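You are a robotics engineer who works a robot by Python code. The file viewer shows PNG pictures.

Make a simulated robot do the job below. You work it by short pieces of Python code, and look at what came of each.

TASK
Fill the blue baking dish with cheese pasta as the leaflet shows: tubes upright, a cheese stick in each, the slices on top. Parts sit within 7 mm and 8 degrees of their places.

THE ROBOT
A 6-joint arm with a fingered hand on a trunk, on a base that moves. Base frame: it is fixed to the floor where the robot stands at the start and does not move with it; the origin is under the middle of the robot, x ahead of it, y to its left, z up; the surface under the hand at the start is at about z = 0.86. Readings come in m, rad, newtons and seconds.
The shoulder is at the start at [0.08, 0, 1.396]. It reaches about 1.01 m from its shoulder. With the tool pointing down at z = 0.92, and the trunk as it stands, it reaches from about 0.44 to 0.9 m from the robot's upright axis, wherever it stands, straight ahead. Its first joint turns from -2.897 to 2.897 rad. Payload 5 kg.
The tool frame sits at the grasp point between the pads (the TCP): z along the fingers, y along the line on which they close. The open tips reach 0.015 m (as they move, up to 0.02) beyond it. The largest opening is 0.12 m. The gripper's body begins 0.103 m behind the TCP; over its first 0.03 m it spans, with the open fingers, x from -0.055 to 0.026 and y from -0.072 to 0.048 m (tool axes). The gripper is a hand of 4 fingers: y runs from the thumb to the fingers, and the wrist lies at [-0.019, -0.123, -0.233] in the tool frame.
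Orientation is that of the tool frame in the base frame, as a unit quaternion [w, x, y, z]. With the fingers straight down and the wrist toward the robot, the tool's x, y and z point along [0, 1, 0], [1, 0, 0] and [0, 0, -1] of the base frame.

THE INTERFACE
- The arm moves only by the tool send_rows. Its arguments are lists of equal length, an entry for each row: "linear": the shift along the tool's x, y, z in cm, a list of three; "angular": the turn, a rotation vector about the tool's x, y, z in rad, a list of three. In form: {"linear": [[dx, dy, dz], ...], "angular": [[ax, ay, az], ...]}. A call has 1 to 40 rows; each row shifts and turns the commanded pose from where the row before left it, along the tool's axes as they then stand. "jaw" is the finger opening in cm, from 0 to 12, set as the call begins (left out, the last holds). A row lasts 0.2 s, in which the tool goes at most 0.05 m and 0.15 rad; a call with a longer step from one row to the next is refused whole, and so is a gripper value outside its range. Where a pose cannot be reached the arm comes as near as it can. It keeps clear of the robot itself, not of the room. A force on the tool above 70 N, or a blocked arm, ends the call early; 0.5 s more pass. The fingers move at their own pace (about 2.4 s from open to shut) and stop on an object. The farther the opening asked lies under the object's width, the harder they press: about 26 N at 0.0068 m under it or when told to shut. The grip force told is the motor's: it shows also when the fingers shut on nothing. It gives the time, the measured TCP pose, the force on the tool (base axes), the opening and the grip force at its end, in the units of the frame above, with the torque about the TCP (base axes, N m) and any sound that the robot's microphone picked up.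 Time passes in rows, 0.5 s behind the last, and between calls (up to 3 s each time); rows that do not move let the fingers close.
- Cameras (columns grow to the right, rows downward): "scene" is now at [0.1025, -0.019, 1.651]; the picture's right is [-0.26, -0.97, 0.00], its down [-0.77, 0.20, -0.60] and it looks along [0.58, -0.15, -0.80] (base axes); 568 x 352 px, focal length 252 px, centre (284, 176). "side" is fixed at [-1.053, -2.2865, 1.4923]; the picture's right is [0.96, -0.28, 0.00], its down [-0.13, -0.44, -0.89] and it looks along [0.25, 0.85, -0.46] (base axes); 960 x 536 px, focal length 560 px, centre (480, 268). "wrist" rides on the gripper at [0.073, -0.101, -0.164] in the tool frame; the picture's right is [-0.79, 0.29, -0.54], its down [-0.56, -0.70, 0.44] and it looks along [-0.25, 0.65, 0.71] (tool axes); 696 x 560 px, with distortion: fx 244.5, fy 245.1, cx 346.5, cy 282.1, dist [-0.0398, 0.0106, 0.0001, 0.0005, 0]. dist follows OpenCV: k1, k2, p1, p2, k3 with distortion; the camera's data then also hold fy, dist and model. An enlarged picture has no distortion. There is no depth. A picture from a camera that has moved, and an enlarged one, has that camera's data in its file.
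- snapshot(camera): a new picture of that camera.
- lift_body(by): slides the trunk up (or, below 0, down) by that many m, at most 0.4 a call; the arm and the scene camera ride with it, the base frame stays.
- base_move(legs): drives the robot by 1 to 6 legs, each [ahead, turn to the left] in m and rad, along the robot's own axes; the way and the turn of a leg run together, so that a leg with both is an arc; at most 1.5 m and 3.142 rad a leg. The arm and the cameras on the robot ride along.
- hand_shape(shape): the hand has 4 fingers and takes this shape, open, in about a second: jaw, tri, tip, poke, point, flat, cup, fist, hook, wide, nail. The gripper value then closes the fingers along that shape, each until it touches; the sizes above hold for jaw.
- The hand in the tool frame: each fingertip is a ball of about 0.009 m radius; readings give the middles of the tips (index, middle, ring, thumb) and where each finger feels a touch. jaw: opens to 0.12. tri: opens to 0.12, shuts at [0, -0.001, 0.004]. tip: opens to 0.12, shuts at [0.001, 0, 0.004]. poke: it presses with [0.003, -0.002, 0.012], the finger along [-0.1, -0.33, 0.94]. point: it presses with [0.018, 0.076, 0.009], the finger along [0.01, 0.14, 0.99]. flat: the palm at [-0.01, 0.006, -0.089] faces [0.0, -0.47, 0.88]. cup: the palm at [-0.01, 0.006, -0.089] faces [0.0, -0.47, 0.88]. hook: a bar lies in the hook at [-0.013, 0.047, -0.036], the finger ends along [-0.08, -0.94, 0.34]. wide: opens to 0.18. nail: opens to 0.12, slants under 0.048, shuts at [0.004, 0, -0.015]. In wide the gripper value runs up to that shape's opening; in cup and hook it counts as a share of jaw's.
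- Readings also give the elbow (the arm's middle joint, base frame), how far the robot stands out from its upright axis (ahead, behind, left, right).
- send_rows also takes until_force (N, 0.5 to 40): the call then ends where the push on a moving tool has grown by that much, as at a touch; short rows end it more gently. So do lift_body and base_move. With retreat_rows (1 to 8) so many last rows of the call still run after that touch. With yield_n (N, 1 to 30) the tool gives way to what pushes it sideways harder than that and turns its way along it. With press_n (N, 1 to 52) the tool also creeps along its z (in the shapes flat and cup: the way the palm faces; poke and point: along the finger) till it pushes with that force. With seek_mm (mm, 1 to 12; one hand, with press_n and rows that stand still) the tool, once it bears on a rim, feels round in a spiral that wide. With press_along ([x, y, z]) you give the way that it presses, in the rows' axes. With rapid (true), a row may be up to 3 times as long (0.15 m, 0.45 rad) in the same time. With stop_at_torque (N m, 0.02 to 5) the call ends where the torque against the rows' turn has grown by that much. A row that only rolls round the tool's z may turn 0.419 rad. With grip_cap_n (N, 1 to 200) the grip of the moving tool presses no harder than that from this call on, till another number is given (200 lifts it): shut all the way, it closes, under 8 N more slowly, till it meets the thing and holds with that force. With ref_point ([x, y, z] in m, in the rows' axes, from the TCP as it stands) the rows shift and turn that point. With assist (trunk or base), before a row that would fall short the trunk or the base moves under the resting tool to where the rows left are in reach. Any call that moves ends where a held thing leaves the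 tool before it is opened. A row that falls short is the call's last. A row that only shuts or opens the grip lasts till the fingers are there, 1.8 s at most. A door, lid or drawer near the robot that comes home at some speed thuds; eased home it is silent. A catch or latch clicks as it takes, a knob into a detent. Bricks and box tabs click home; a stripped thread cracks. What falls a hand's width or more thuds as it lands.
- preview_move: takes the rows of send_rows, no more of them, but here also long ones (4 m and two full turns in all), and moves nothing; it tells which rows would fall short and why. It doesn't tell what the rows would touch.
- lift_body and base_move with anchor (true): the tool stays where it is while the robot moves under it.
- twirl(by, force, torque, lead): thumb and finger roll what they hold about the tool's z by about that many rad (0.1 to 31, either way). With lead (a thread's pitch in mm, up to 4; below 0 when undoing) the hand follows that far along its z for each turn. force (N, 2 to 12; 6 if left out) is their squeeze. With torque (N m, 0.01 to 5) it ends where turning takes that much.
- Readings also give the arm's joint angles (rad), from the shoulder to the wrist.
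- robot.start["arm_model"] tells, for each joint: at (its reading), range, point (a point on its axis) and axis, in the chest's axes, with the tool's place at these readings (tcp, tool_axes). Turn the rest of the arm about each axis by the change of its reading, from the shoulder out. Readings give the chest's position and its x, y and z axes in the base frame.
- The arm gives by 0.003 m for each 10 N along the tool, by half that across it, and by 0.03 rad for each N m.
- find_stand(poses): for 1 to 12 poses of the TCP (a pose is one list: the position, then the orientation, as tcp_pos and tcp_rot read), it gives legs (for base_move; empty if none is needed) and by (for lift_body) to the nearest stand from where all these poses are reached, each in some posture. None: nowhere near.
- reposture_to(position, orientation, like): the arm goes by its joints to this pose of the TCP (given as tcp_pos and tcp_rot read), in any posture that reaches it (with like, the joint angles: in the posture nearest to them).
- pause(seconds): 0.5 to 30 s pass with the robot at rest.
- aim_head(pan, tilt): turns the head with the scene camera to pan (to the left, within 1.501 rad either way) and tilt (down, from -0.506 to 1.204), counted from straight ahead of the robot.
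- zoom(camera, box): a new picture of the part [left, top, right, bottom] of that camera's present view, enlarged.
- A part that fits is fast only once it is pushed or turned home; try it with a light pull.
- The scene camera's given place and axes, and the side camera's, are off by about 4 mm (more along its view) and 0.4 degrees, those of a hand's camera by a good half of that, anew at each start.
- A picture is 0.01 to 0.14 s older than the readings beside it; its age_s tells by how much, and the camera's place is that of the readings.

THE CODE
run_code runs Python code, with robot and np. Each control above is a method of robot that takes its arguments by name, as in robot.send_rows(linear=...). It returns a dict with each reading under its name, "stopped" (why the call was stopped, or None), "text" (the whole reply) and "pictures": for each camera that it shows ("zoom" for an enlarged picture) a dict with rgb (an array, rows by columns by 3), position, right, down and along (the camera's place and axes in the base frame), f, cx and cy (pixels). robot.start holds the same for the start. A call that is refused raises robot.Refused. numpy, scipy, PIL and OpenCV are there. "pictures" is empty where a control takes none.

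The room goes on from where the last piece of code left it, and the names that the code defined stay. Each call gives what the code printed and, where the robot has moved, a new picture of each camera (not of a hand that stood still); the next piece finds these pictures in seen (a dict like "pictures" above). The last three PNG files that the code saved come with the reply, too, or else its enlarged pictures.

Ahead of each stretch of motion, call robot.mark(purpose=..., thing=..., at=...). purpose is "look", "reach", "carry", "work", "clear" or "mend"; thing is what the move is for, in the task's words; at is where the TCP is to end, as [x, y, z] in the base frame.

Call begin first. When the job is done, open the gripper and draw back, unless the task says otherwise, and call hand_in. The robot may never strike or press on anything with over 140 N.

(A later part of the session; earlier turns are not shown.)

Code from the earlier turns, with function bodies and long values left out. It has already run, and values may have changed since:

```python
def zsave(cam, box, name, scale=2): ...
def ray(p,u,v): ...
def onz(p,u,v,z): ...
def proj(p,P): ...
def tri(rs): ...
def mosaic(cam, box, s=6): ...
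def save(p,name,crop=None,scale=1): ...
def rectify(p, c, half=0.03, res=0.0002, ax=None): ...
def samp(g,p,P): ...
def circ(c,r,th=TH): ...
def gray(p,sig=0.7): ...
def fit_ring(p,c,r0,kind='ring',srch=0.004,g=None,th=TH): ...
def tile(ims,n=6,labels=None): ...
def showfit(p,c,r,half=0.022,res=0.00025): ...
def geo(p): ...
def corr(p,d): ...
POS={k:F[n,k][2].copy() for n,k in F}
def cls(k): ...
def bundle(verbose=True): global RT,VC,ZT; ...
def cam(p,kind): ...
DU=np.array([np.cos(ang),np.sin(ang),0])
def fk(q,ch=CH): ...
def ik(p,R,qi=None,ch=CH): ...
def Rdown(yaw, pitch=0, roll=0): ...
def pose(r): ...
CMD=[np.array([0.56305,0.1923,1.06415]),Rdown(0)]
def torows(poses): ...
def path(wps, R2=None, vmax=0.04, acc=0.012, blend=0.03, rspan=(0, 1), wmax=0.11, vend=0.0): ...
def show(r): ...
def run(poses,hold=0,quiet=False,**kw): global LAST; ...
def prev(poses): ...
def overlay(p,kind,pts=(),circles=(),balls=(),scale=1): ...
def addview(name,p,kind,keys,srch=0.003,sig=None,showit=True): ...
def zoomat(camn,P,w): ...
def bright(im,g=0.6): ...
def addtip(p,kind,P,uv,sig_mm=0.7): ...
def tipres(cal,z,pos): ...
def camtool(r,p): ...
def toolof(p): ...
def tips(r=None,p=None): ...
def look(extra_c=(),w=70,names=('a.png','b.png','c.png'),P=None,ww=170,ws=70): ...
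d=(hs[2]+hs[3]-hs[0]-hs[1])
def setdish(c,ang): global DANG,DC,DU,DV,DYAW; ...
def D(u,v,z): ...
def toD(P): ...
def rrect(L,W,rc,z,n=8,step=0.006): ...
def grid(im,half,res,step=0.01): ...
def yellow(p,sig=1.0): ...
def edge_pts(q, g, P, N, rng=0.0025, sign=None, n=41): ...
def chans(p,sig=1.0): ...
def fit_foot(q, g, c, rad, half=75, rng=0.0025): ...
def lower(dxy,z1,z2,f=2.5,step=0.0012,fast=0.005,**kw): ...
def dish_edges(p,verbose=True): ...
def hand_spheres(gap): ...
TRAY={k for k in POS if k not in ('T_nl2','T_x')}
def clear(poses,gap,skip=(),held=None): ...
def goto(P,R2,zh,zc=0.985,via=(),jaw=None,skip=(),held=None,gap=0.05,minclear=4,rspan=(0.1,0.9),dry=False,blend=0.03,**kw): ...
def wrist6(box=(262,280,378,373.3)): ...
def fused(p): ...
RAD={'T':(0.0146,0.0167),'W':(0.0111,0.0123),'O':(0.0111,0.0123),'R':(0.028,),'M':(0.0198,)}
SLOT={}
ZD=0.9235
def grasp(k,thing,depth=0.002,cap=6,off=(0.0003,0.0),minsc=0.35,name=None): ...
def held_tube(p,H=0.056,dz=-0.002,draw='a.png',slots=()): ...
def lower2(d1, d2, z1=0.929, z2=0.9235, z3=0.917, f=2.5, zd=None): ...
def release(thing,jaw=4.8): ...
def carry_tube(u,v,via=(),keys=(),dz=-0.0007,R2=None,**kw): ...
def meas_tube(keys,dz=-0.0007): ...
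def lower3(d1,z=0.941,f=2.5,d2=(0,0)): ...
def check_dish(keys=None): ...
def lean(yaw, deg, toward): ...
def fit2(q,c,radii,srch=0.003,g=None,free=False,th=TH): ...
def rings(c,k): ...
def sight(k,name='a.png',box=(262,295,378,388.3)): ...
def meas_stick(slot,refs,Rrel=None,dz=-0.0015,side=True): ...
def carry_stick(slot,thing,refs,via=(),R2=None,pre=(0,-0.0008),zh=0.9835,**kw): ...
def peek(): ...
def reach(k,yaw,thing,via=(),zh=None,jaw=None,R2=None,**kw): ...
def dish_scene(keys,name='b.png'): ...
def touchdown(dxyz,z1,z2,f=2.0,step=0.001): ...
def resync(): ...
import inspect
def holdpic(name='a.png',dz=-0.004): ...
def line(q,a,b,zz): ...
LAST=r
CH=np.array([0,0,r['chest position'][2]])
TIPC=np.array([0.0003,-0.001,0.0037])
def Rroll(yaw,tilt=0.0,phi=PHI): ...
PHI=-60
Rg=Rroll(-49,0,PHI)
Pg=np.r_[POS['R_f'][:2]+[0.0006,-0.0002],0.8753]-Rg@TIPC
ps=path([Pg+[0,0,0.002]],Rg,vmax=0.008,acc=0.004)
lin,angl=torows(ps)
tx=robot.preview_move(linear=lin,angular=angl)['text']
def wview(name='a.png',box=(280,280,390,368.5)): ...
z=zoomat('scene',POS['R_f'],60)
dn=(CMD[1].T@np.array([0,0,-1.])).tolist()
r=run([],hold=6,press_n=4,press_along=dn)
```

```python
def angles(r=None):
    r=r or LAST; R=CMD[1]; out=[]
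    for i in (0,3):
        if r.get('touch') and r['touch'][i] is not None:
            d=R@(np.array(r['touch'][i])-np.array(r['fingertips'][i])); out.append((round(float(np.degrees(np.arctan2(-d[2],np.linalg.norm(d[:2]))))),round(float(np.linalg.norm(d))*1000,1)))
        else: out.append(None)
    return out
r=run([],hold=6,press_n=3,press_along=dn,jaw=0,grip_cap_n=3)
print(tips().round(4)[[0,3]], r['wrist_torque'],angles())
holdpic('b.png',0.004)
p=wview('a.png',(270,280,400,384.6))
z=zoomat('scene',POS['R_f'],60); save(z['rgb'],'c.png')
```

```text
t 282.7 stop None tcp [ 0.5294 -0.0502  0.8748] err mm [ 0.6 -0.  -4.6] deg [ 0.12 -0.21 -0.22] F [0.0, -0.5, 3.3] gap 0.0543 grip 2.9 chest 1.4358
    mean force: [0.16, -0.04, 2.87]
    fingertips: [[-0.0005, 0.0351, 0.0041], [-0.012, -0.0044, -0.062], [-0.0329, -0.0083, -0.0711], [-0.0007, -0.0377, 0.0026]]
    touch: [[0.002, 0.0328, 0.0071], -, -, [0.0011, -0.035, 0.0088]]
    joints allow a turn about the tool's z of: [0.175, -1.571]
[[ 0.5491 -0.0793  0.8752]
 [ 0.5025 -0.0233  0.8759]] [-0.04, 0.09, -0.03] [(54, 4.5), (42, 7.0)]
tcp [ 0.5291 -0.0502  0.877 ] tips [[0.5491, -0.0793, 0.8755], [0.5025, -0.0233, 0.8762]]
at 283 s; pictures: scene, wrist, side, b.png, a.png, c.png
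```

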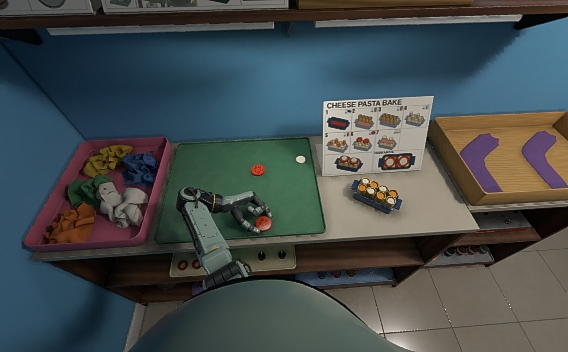

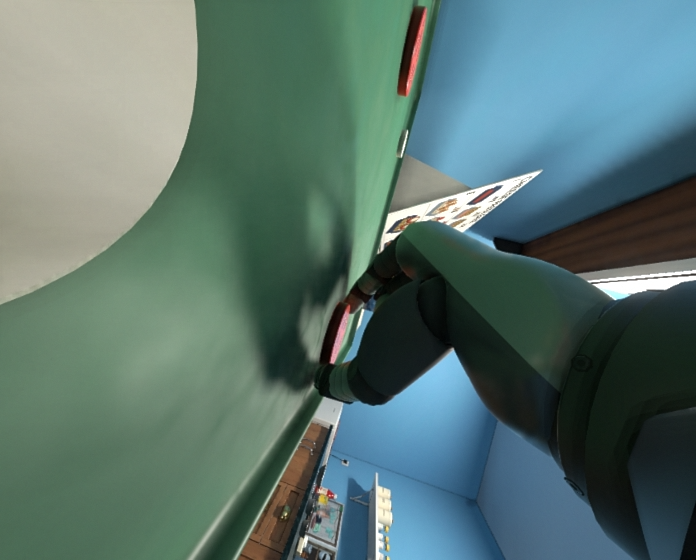

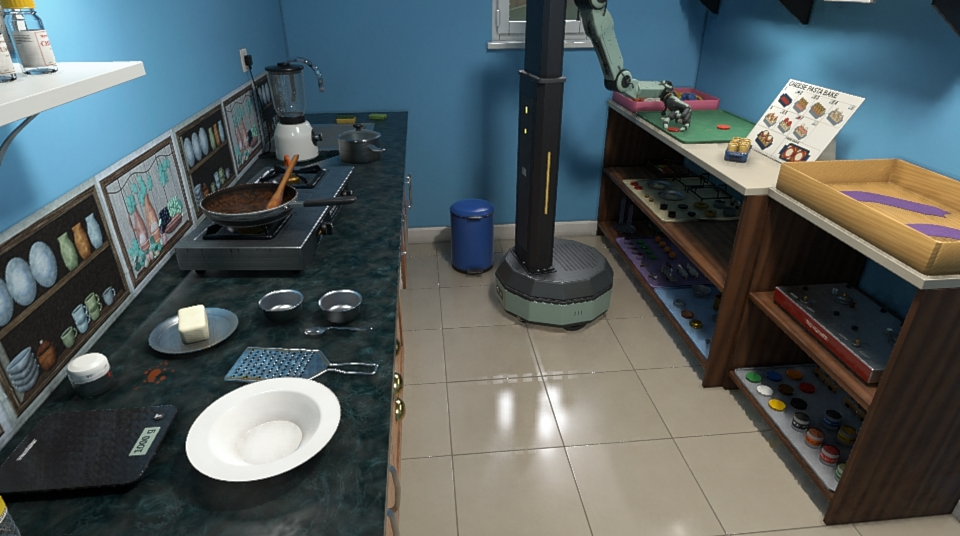

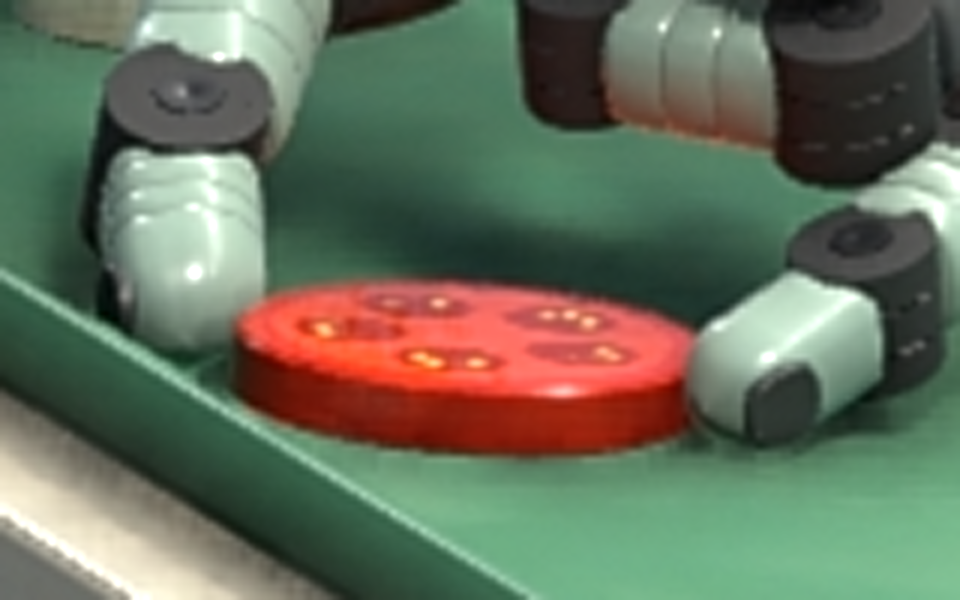

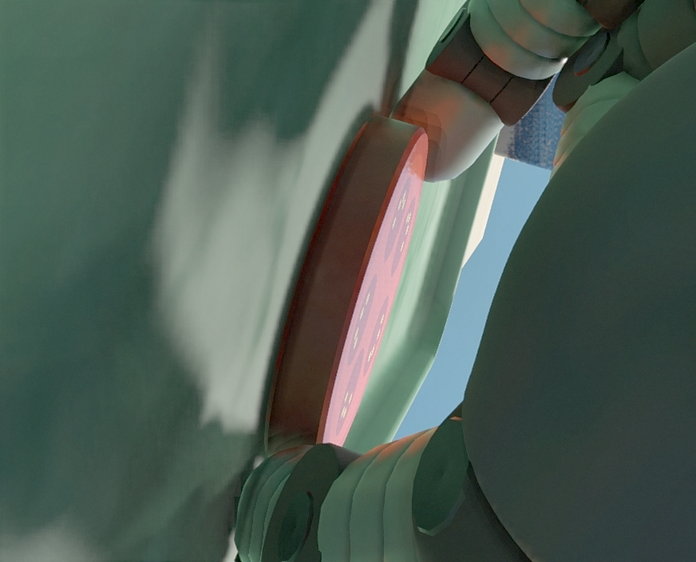

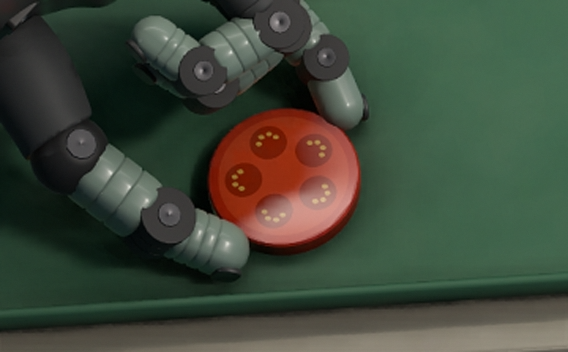

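```python
CMD[0][2]=0.8755
robot.mark(purpose='carry',thing='tomato slice',at=D(0.0348,0,0.936).tolist())
p0=CMD[0].copy(); R=CMD[1]
ps=[(p0+[0,0,dz/1000],R) for dz in (1.2,2.6,4.5,7,10,13,15)]
r=run(ps,hold=1)
print(tips().round(4)[[0,3]], r['wrist_torque'],angles())
holdpic('b.png',0.004)
p=wview('a.png',(270,280,400,384.6))
z=zoomat('scene',POS['R_f']+[0,0,0.013],60); save(z['rgb'],'c.png')
```

```text
t 284.5 stop None tcp [ 0.5292 -0.0498  0.89  ] err mm [ 0.4  0.4 -0.5] deg [ 0.15 -0.3  -0.2 ] F [0.3, 0.1, 0.6] gap 0.0539 grip 3.0 chest 1.4358
    fingertips: [[0.0001, 0.0357, 0.0049], [-0.012, -0.0044, -0.062], [-0.0331, -0.0071, -0.072], [-0.0009, -0.0383, 0.0042]]
    touch: [[0.0001, 0.0278, 0.0039], -, -, [-0.0001, -0.0294, 0.0051]]
    joints allow a turn about the tool's z of: [0.175, -1.396]
[[ 0.5495 -0.0798  0.8872]
 [ 0.5012 -0.0237  0.8882]] [-0.01, -0.02, 0.0] [(-4, 8.0), (7, 9.0)]
tcp [ 0.5291 -0.05    0.8901] tips [[0.5493, -0.0798, 0.8876], [0.501, -0.0237, 0.8886]]
at 285 s; pictures: scene, wrist, side, b.png, a.png, c.png
```

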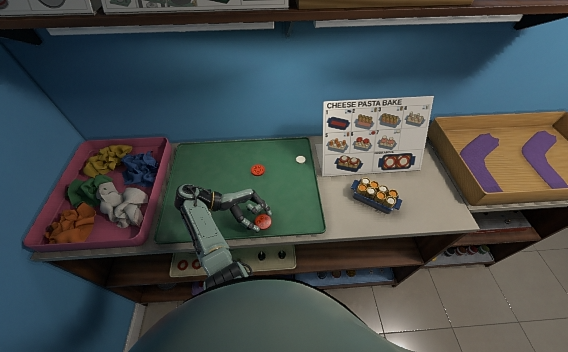

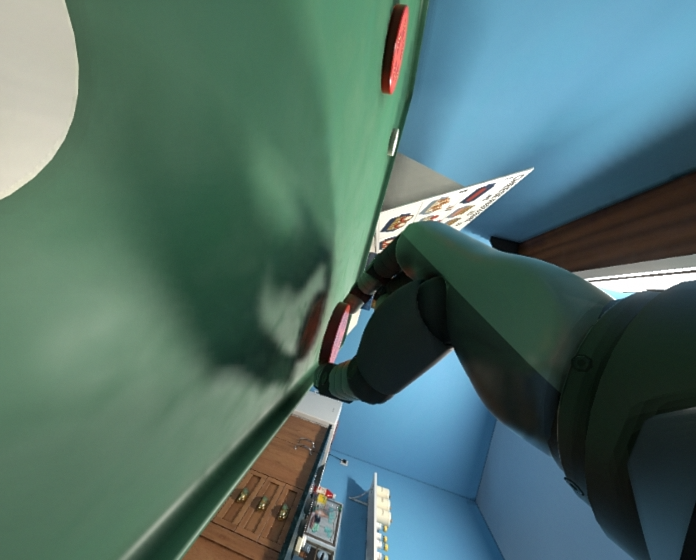

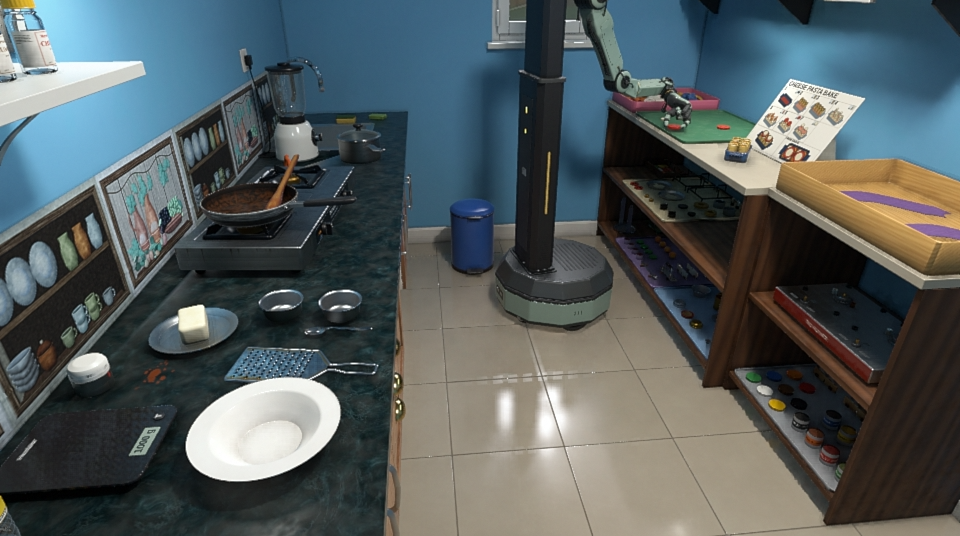

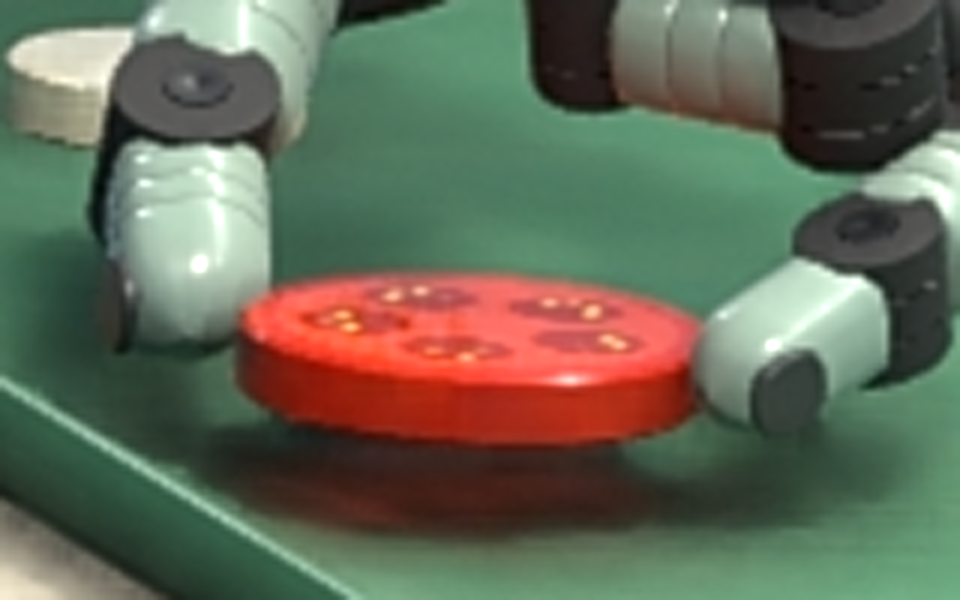

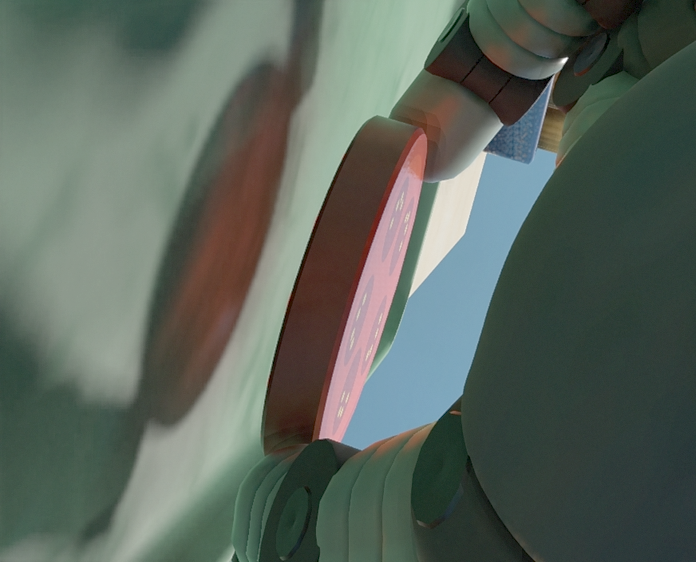

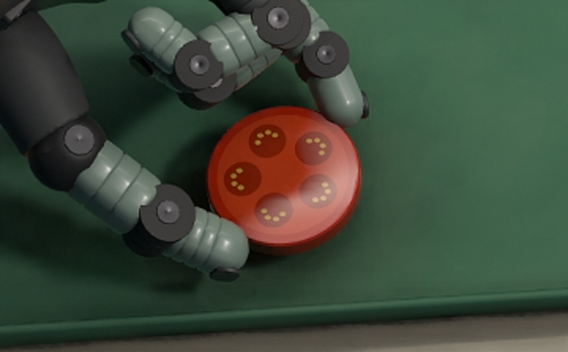

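```python
def seedangle(p,c):
    im=rectify(p,c,0.03,0.0002,ax=(np.array([1.,0,0]),np.array([0,1.,0]))).astype(float)
    a=np.arange(-0.03,0.03+1e-9,0.0002); A,B=np.meshgrid(a,a); rr=np.hypot(A,B); th=np.arctan2(B,A)
    m=(rr>0.010)&(rr<0.0155); v=im[...,0][m]; v=v-v.mean()
    return np.degrees(np.angle(-(v*np.exp(5j*th[m])).sum()))/5%72
z=zoomat('scene',POS['R_f']+[0,0,0.013],95); q=cam(z,'scene')
c0=POS['R_f']+[0,0,0.0132]; cc,kk,sc=fit2(q,c0,RAD['R'],0.004); print(cc,sc,'seed',seedangle(q,cc))
OFF=np.array([-0.0037,-0.0012,0])
Rp=Rroll(-49,0,PHI)
Pp=D(0.0348,0,ZD+0.0115)-OFF
wps=[[0.531,-0.055,0.905],[0.53,-0.20,0.935],[0.52,-0.34,0.957],[Pp[0],Pp[1],0.957],Pp+[0,0,0.010]]
ps=path(wps,Rp,vmax=0.036,acc=0.008,blend=0.04); print(len(ps),clear(ps,0.055,skip=('R_f',)))
lin,angl=torows(ps); tx=robot.preview_move(linear=lin,angular=angl)['text']; print(tx)
assert tx.startswith('every row')
r=run(ps,hold=1); print(angles())
z=zoomat('scene',D(0.02,0,ZD),70); save(z['rgb'],'c.png')
holdpic('b.png',0.004)
p=wview('a.png',(270,280,400,384.6))
```

```text
[ 0.52734847 -0.05169785  0.888     ] 0.9515887254791734 seed 11.243882202206576
18 {'M_l': 18, 'leaflet': 93, 'R_b': 131}
every row is in reach
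fingertips at the last pose, as now bent (base frame): [[0.526, -0.539, 0.942], [0.54, -0.476, 0.985], [0.536, -0.475, 1.009], [0.478, -0.484, 0.943]]
t 288.5 stop None tcp [ 0.5061 -0.5116  0.9441] err mm [-0.4 -1.  -0.9] deg [-0.23  0.16 -0.06] F [-0.4, 0.3, 0.2] gap 0.054 grip 3.5 chest 1.4358
    fingertips: [[0.0001, 0.0357, 0.0049], [-0.012, -0.0044, -0.062], [-0.0331, -0.0071, -0.072], [-0.0009, -0.0383, 0.0042]]
    touch: [[0.0013, 0.0278, 0.004], -, -, [-0.0008, -0.03, 0.0062]]
    joints allow a turn about the tool's z of: [0.698, -1.571]
[(4, 8.0), (7, 8.5)]
tcp [ 0.5057 -0.5111  0.945 ] tips [[0.526, -0.5408, 0.9426], [0.4775, -0.4849, 0.9436]]
at 289 s; pictures: scene, wrist, side, c.png, b.png, a.png
```

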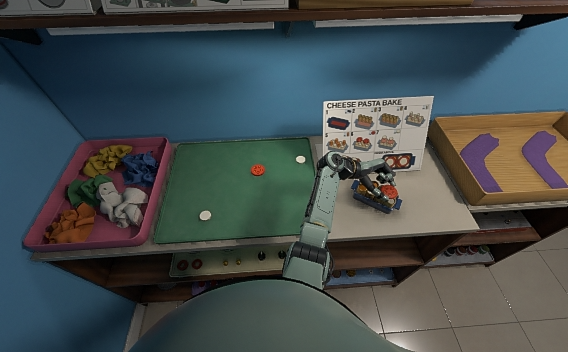

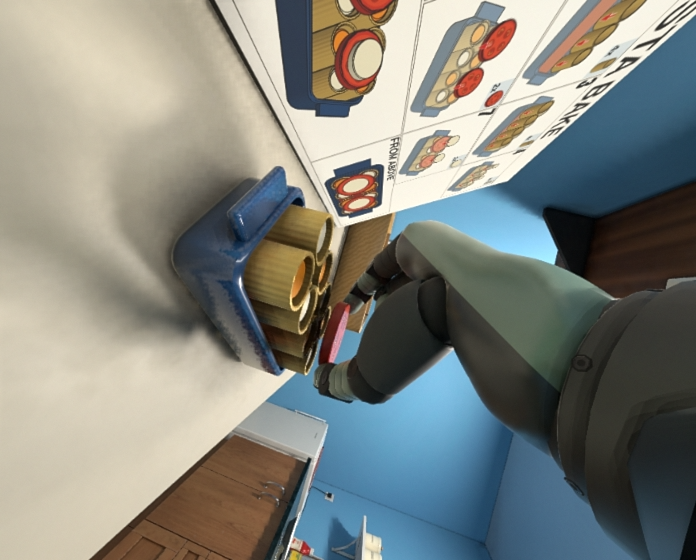

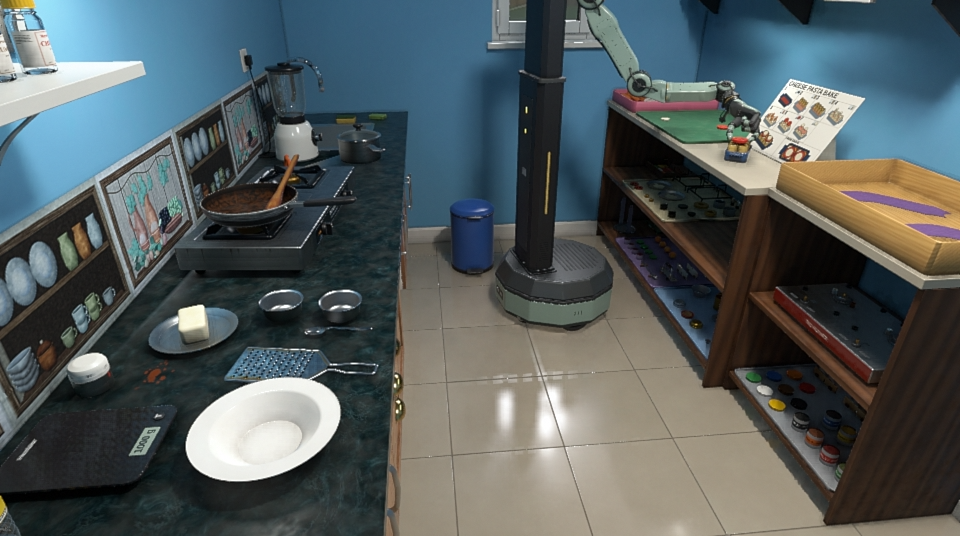

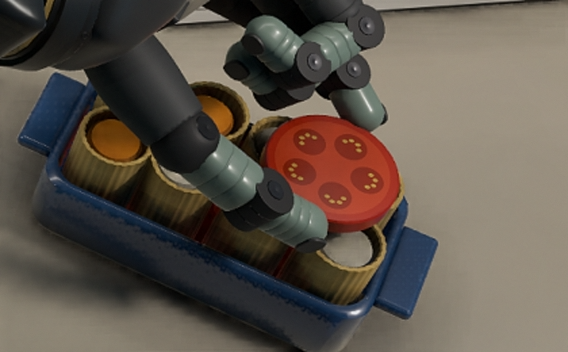

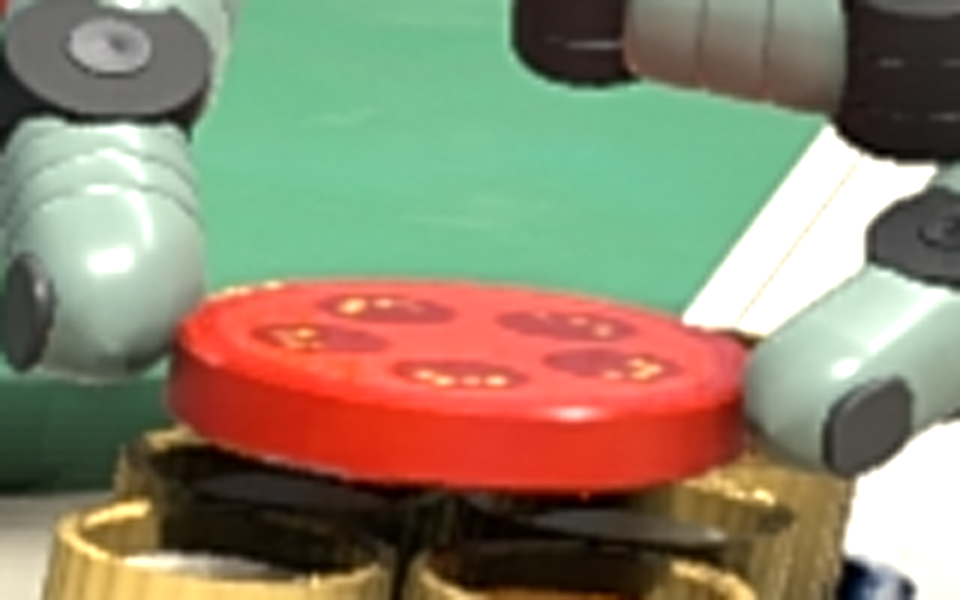

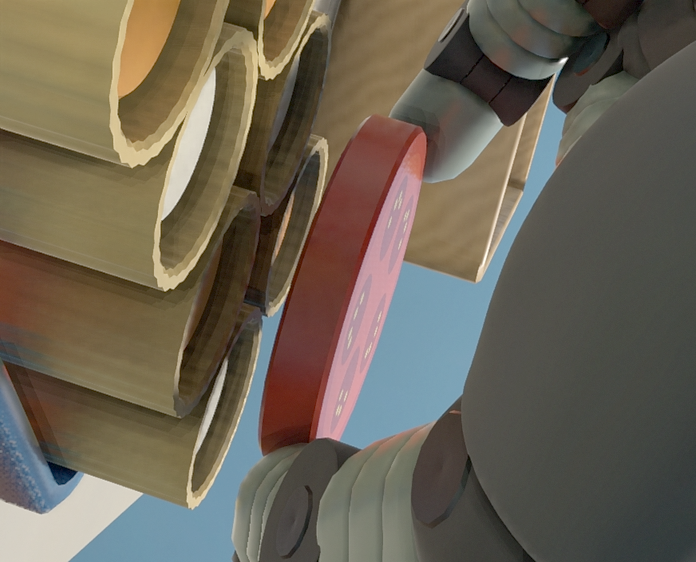

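```python
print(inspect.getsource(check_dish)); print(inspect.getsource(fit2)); print({k:toD(v).round(4) for k,v in SLOT.items()})
def rel(p,kind,k,c0,refs):
    q=cam(p,kind); ds=[]
    for s in refs:
        c=np.r_[SLOT[s][:2],ZD]; cc,kk,sc=fit2(q,c,RAD['T'],0.004); ds.append((cc-c)[:2]); print('  ',s,((toD(cc)-toD(c))*1000).round(1),round(sc,2))
    cc,kk,sc=fit2(q,c0,RAD[k],0.005); print('  slice',(toD(cc)*1000).round(1),round(sc,2))
    return cc,np.mean(ds,0)
z=zoomat('scene',D(0.0,0,ZD),95)
c0=np.r_[D(0.0348,0,0)[:2],0.9425]
cc,d=rel(z,'scene','R',c0,('F1','F4','B2'))
print((toD(cc-np.r_[d,0])*1000).round(1), seedangle(cam(z,'scene'),cc))
save(overlay(z,'scene',circles=rings(cc,'R')+[(np.r_[SLOT[s][:2],ZD],0.0167) for s in SLOT],scale=2),'a.png')
z2=zoomat('side',D(0.0348,0,ZD),80); save(overlay(z2,'side',circles=rings(cc,'R')+[(np.r_[SLOT[s][:2],ZD],0.0167) for s in ('F4','B4')]),'b.png')
```

```text
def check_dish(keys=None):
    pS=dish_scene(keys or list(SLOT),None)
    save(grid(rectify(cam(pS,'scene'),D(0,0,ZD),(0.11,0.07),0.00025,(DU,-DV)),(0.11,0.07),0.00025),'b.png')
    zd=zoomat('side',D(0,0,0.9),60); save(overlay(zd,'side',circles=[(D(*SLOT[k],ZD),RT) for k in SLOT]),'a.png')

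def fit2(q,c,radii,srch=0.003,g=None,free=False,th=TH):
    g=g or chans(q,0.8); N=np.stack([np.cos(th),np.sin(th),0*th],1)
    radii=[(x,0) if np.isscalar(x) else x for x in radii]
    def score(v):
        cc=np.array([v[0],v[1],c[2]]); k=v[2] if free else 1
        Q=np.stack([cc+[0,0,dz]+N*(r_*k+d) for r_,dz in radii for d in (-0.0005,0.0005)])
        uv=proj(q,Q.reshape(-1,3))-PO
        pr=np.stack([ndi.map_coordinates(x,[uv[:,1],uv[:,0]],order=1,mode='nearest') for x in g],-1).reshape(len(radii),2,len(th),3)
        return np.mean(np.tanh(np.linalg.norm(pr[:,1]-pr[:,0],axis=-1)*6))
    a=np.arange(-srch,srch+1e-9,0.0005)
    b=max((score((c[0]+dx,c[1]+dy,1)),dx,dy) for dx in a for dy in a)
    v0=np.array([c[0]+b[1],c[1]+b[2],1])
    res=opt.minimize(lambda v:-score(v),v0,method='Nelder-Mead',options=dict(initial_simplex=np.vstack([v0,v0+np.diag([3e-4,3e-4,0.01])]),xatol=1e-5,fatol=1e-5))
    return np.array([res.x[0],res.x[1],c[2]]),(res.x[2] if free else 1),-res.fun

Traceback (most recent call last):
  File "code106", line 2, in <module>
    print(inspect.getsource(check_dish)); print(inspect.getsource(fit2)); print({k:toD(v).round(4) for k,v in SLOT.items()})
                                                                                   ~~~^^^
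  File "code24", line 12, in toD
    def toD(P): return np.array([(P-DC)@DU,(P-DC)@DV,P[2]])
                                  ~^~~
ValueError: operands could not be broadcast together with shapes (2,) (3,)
at 289 s; pictures: none, as the robot has not moved
```

```python
print(SLOT)
def rel(p,kind,k,c0,refs):
    q=cam(p,kind); ds=[]
    for s in refs:
        c=D(*SLOT[s],ZD); cc,kk,sc=fit2(q,c,RAD['T'],0.004); ds.append((cc-c)[:2]); print('  ',s,((toD(cc)-toD(c))*1000).round(1),round(sc,2))
    cc,kk,sc=fit2(q,c0,RAD[k],0.005); print('  slice',(toD(cc)*1000).round(1),round(sc,2))
    return cc,np.mean(ds,0)
z=zoomat('scene',D(0.0,0,ZD),95)
c0=np.r_[D(0.0348,0,0)[:2],0.9425]
cc,d=rel(z,'scene','R',c0,('F1','F4','B2'))
print((toD(cc-np.r_[d,0])*1000).round(1), seedangle(cam(z,'scene'),cc))
save(overlay(z,'scene',circles=rings(cc,'R')+[(D(*SLOT[s],ZD),0.0167) for s in SLOT],scale=2),'a.png')
z2=zoomat('side',D(0.0348,0,ZD),80); save(overlay(z2,'side',circles=rings(cc,'R')+[(D(*SLOT[s],ZD),0.0167) for s in ('F4','B4')]),'b.png')
```

```text
{'B1': array([-0.05312179,  0.01729457]), 'B2': array([-0.01983072,  0.01844315]), 'B3': array([0.01550865, 0.01669872]), 'B4': array([0.05243437, 0.01680088]), 'F1': array([-0.05269469, -0.0182248 ]), 'F2': array([-0.0194287 , -0.01551219]), 'F3': array([ 0.01822879, -0.01693042]), 'F4': array([ 0.05430837, -0.01843627])}
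   F1 [-0.1 -0.   0. ] 0.68
   F4 [ 4.9 -2.   0. ] 0.55
   B2 [ 0.3 -0.3  0. ] 0.59
  slice [ 35.9   1.5 942.5] 0.78
[ 34.2   2.2 942.5] 12.047970900379603
at 289 s; pictures: a.png, b.png
```

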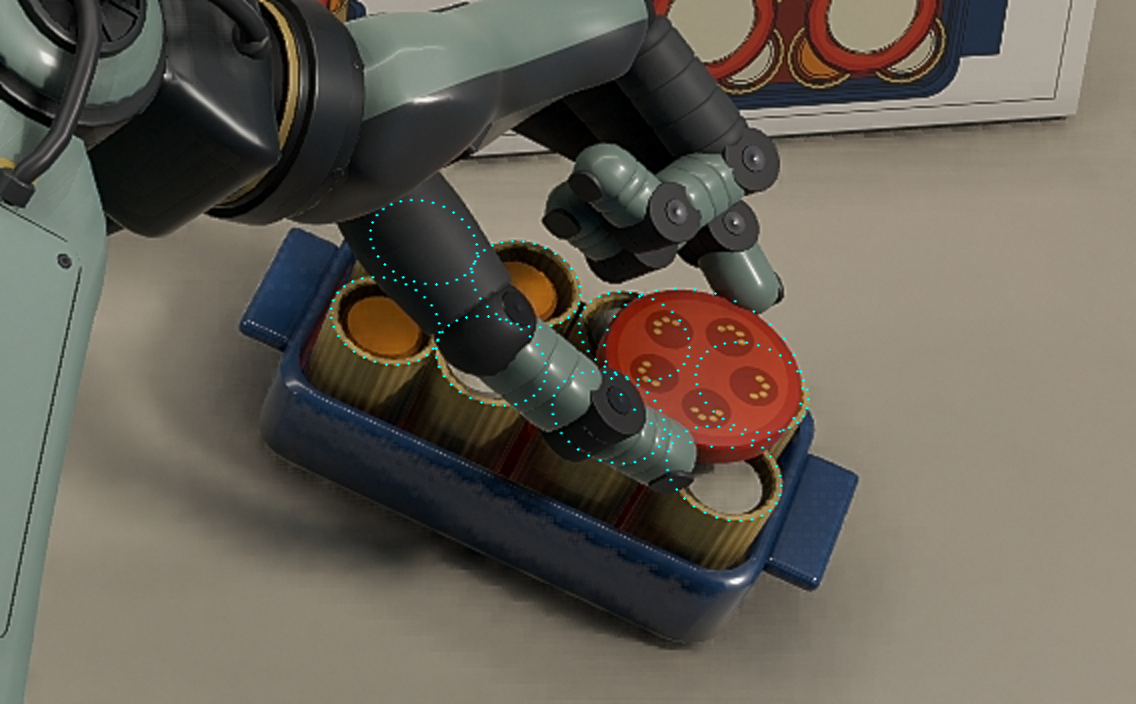

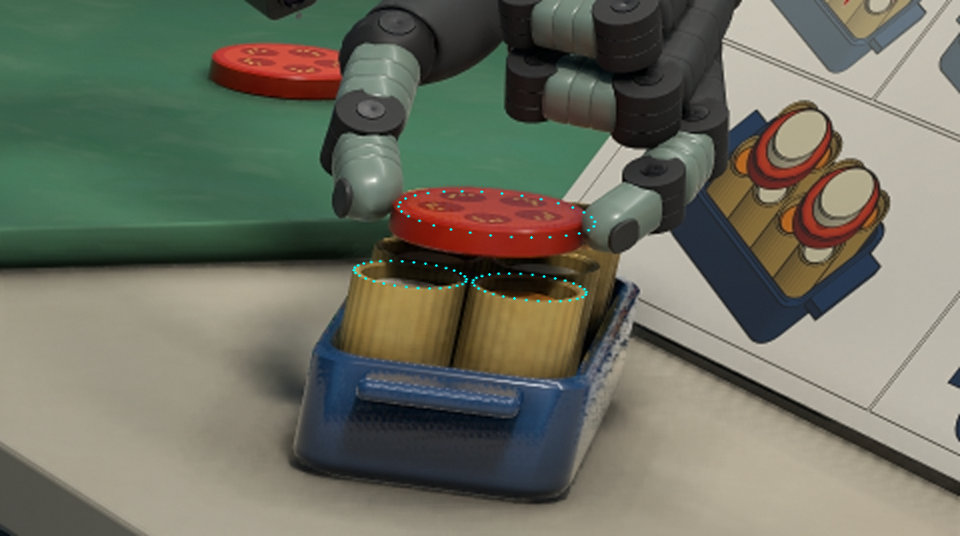

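```python
z0=CMD[0][2]
r=touchdown(-0.0006*DU,z0-0.008,z0-0.013,f=1.5,step=0.001)
print(angles(), r['wrist_torque'])
holdpic('b.png',0.004)
p=wview('a.png',(270,280,400,384.6))
```

```text
t 290.5 stop stopped in row 7: the force on the tool changed by as much as was asked; the commanded pose now lies on the row's line, as far along as the tool got tcp [ 0.506  -0.5104  0.9343] err mm [-0.9 -0.2  2.3] deg [-0.09 -0.23 -0.07] F [-0.1, 0.2, 1.1] gap 0.054 grip 2.6 chest 1.4358
    fingertips: [[0.0001, 0.0357, 0.0049], [-0.012, -0.0044, -0.062], [-0.0331, -0.0071, -0.072], [-0.0023, -0.0382, 0.0039]]
    touch: [[-0.0003, 0.0279, 0.0037], -, -, [-0.0017, -0.03, 0.0046]]
    joints allow a turn about the tool's z of: [0.698, -1.571]
    stopped in row 7: the force on the tool changed by as much as was asked; the commanded pose now lies on the row's line, as far along as the tool got
STOPPED; CMD set to measured
[(-7, 7.9), (6, 8.3)] [0.02, 0.02, -0.02]
tcp [ 0.5065 -0.5103  0.9343] tips [[0.5267, -0.54, 0.9318], [0.478, -0.4844, 0.9342]]
at 290 s; pictures: scene, wrist, side, b.png, a.png
```

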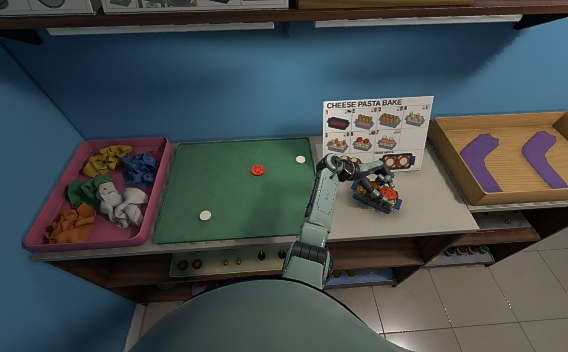

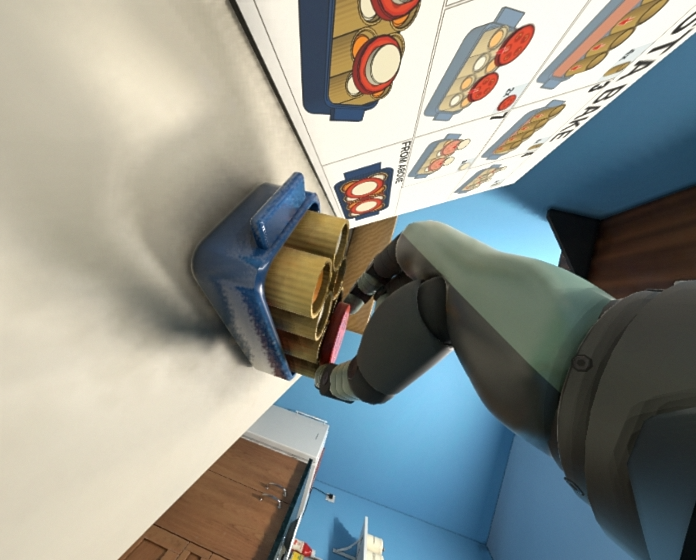

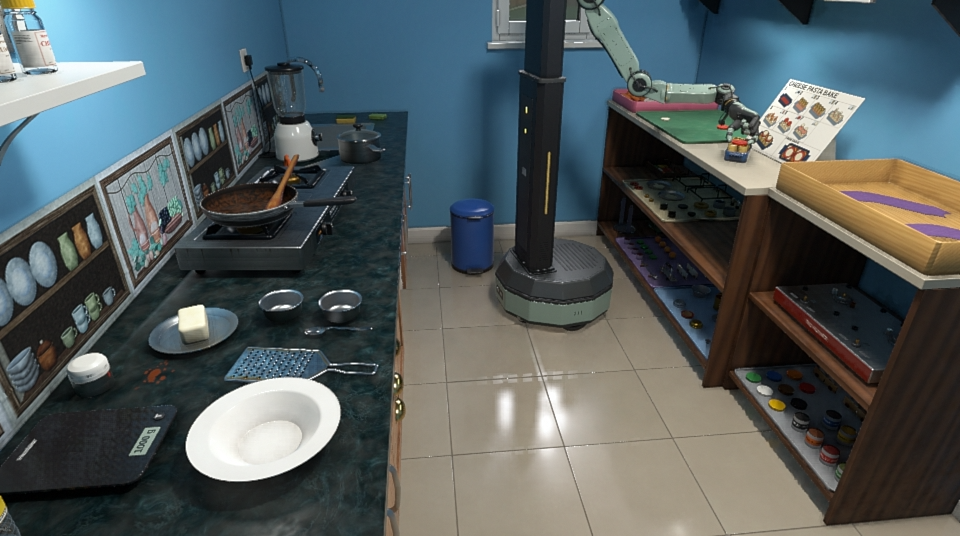

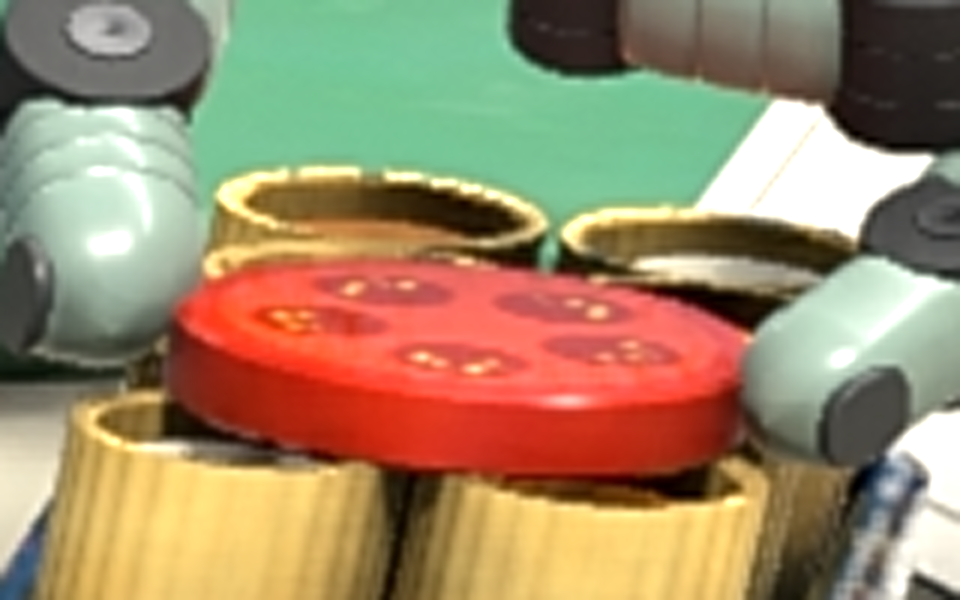

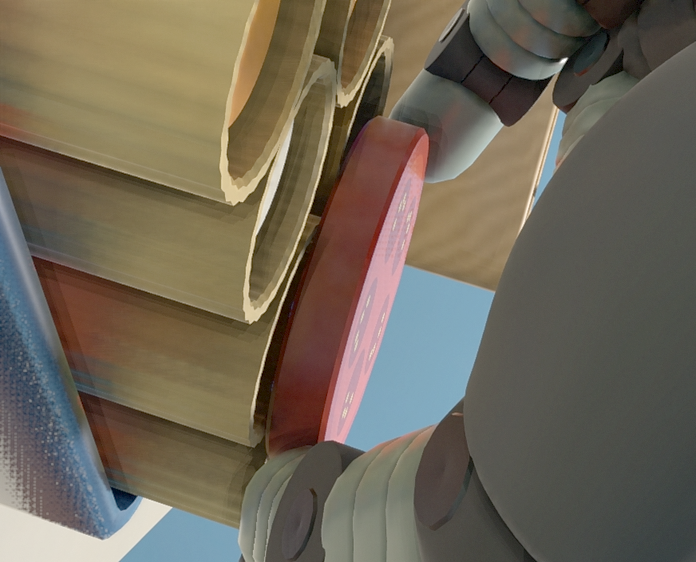

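```python
z=zoomat('scene',POS['R_b'],95); q=cam(z,'scene'); c0=np.r_[POS['R_b'][:2],0.8748]; cc,kk,sc=fit2(q,c0,RAD['R'],0.004); print('R_b',POS['R_b'],cc,sc,seedangle(q,cc))
for yw in (-12,-8,-4,0):
    print(yw,ik(np.r_[cc[:2],0.876],Rroll(yw,0,PHI),LAST['joint angles'],CH))
TRAY=[k for k in TRAY if k!='R_f']; print(TRAY)
Rg=Rroll(-6,0,PHI); TIPC=np.array([0.0,-0.0013,0.0042])
Pg=np.r_[POS['R_b'][:2],0.8748]-Rg@TIPC
p0=CMD[0]
wps=[[p0[0],p0[1],0.968],[0.57,-0.35,0.968],[Pg[0]-0.01,Pg[1]-0.015,0.93],Pg+[0,0,0.03],Pg+[0,0,0.013]]
ps=path(wps,Rg,vmax=0.046,acc=0.012,blend=0.03,rspan=(0.1,0.85)); print(len(ps),clear(ps,0.066,skip=('R_b',)))
lin,angl=torows(ps); tx=robot.preview_move(linear=lin,angular=angl)['text']; print(tx)
```

```text
R_b [ 0.77280475 -0.07779363  0.87519356] [ 0.7741562  -0.07782174  0.8748    ] 0.9638380375323518 30.636257166298673
-12 (array([-0.21405952,  0.8787106 ,  0.        ,  0.20825246, -1.31298986,
       -1.11629528,  0.70296721]), np.float64(0.00562651975297584))
-8 (array([-0.21283401,  0.77290153,  0.        ,  0.41725517, -1.28724461,
       -1.10294016,  0.5702937 ]), np.float64(1.4170702957919653e-13))
-4 (array([-0.20620616,  0.66337712,  0.        ,  0.63195975, -1.24727305,
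       -1.06521111,  0.43229476]), np.float64(7.545045487196857e-09))
0 (array([-0.19740626,  0.59028331,  0.        ,  0.76668702, -1.21723663,
       -1.013672  ,  0.33551229]), np.float64(2.047515119371157e-12))
['M_l', 'M_r', 'R_b']
16 {'leaflet': 48, 'M_l': 53, 'M_r': 76}
every row is in reach
fingertips at the last pose, as now bent (base frame): [[0.809, -0.082, 0.886], [0.776, -0.026, 0.929], [0.773, -0.028, 0.953], [0.736, -0.075, 0.888]]
at 290 s; pictures: scene, wrist, side, 833_zoom.png
```

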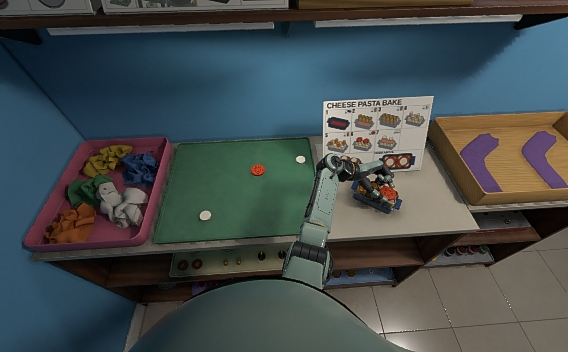

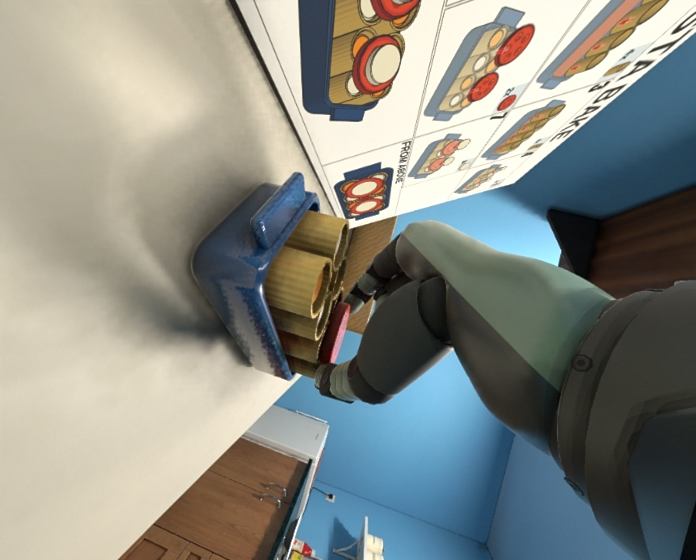

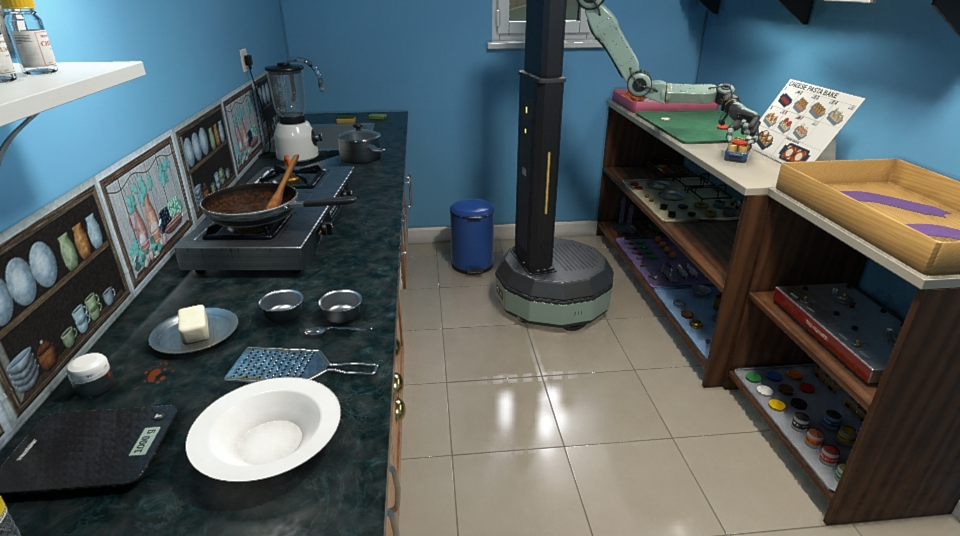

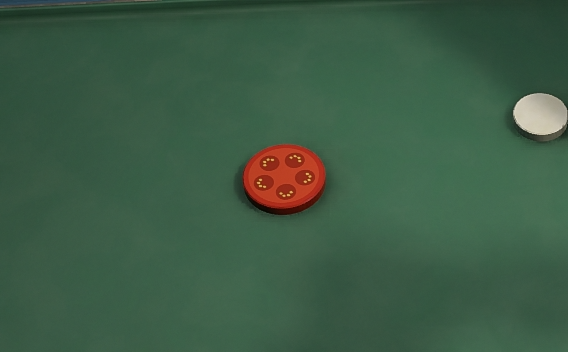

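```python
release('tomato slice',6.5)
Rg=Rroll(-5,0,PHI); Pg=np.r_[POS['R_b'][:2]+[0.0004,0],0.8748]-Rg@TIPC
p0=CMD[0]
wps=[[p0[0],p0[1],0.968],[0.57,-0.35,0.968],[Pg[0]-0.01,Pg[1]-0.015,0.93],Pg+[0,0,0.03],Pg+[0,0,0.012]]
ps=path(wps,Rg,vmax=0.046,acc=0.012,blend=0.03,rspan=(0.1,0.85))
print([ (p-p0).round(3).tolist() for p,_ in ps[:4]])
robot.mark(purpose='reach',thing='tomato slice',at=Pg.tolist())
r=run(ps,hold=1); print(r['joint angles'])
p=wview('a.png',(270,280,400,384.6)); save(overlay(p,'wrist',circles=rings(np.r_[POS['R_b'][:2],0.8745],'R')),'a.png')
t,R=toolof(p); tp=t+np.array(LAST['fingertips'])[[0,3]]@R.T
z=zoomat('scene',POS['R_b'],60); save(overlay(z,'scene',circles=rings(np.r_[POS['R_b'][:2],0.8745],'R'),balls=tp,scale=2),'b.png')
z=zoomat('scene',D(0.0,0,ZD),95)
cc,d=rel(z,'scene','R',D(0.0348,0,ZD+0.009),('F1','F2','B1','B2')); print((toD(cc-np.r_[d,0])*1000).round(1), seedangle(cam(z,'scene'),cc))
save(overlay(z,'scene',circles=rings(D(0.0348,0,ZD+0.009),'R'),scale=2),'c.png')
```

```text
[[0.0, 0.0, 0.008], [0.003, 0.007, 0.026], [0.014, 0.035, 0.033], [0.03, 0.076, 0.033]]
t 295.7 stop None tcp [ 0.775  -0.0726  0.8865] err mm [ 0.2  1.7 -2.4] deg [-0.07 -0.05 -0.12] F [0.0, 0.1, 0.1] gap 0.0644 grip 0.1 chest 1.4358
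    fingertips: [[0.0003, 0.0414, 0.0047], [-0.0112, -0.0038, -0.0563], [-0.0325, -0.0077, -0.0657], [-0.0004, -0.0433, 0.0043]]
    joints allow a turn about the tool's z of: [0.175, -1.047]
[-0.216, 0.674, 0.0, 0.644, -1.234, -1.098, 0.419]
tcp [ 0.7747 -0.0736  0.8873] tips [[0.8156, -0.0812, 0.8848], [0.7313, -0.0736, 0.8853]]
   F1 [ 0.2 -0.1  0. ] 0.95
   F2 [ 0.2 -0.1  0. ] 0.88
   B1 [-0.9 -1.9  0. ] 0.82
   B2 [ 0.2 -0.2  0. ] 0.84
  slice [ 35.3   0.  932.5] 0.94
[3.540e+01 6.000e-01 9.325e+02] 12.452032963589714
at 296 s; pictures: scene, wrist, side, a.png, b.png, c.png
```

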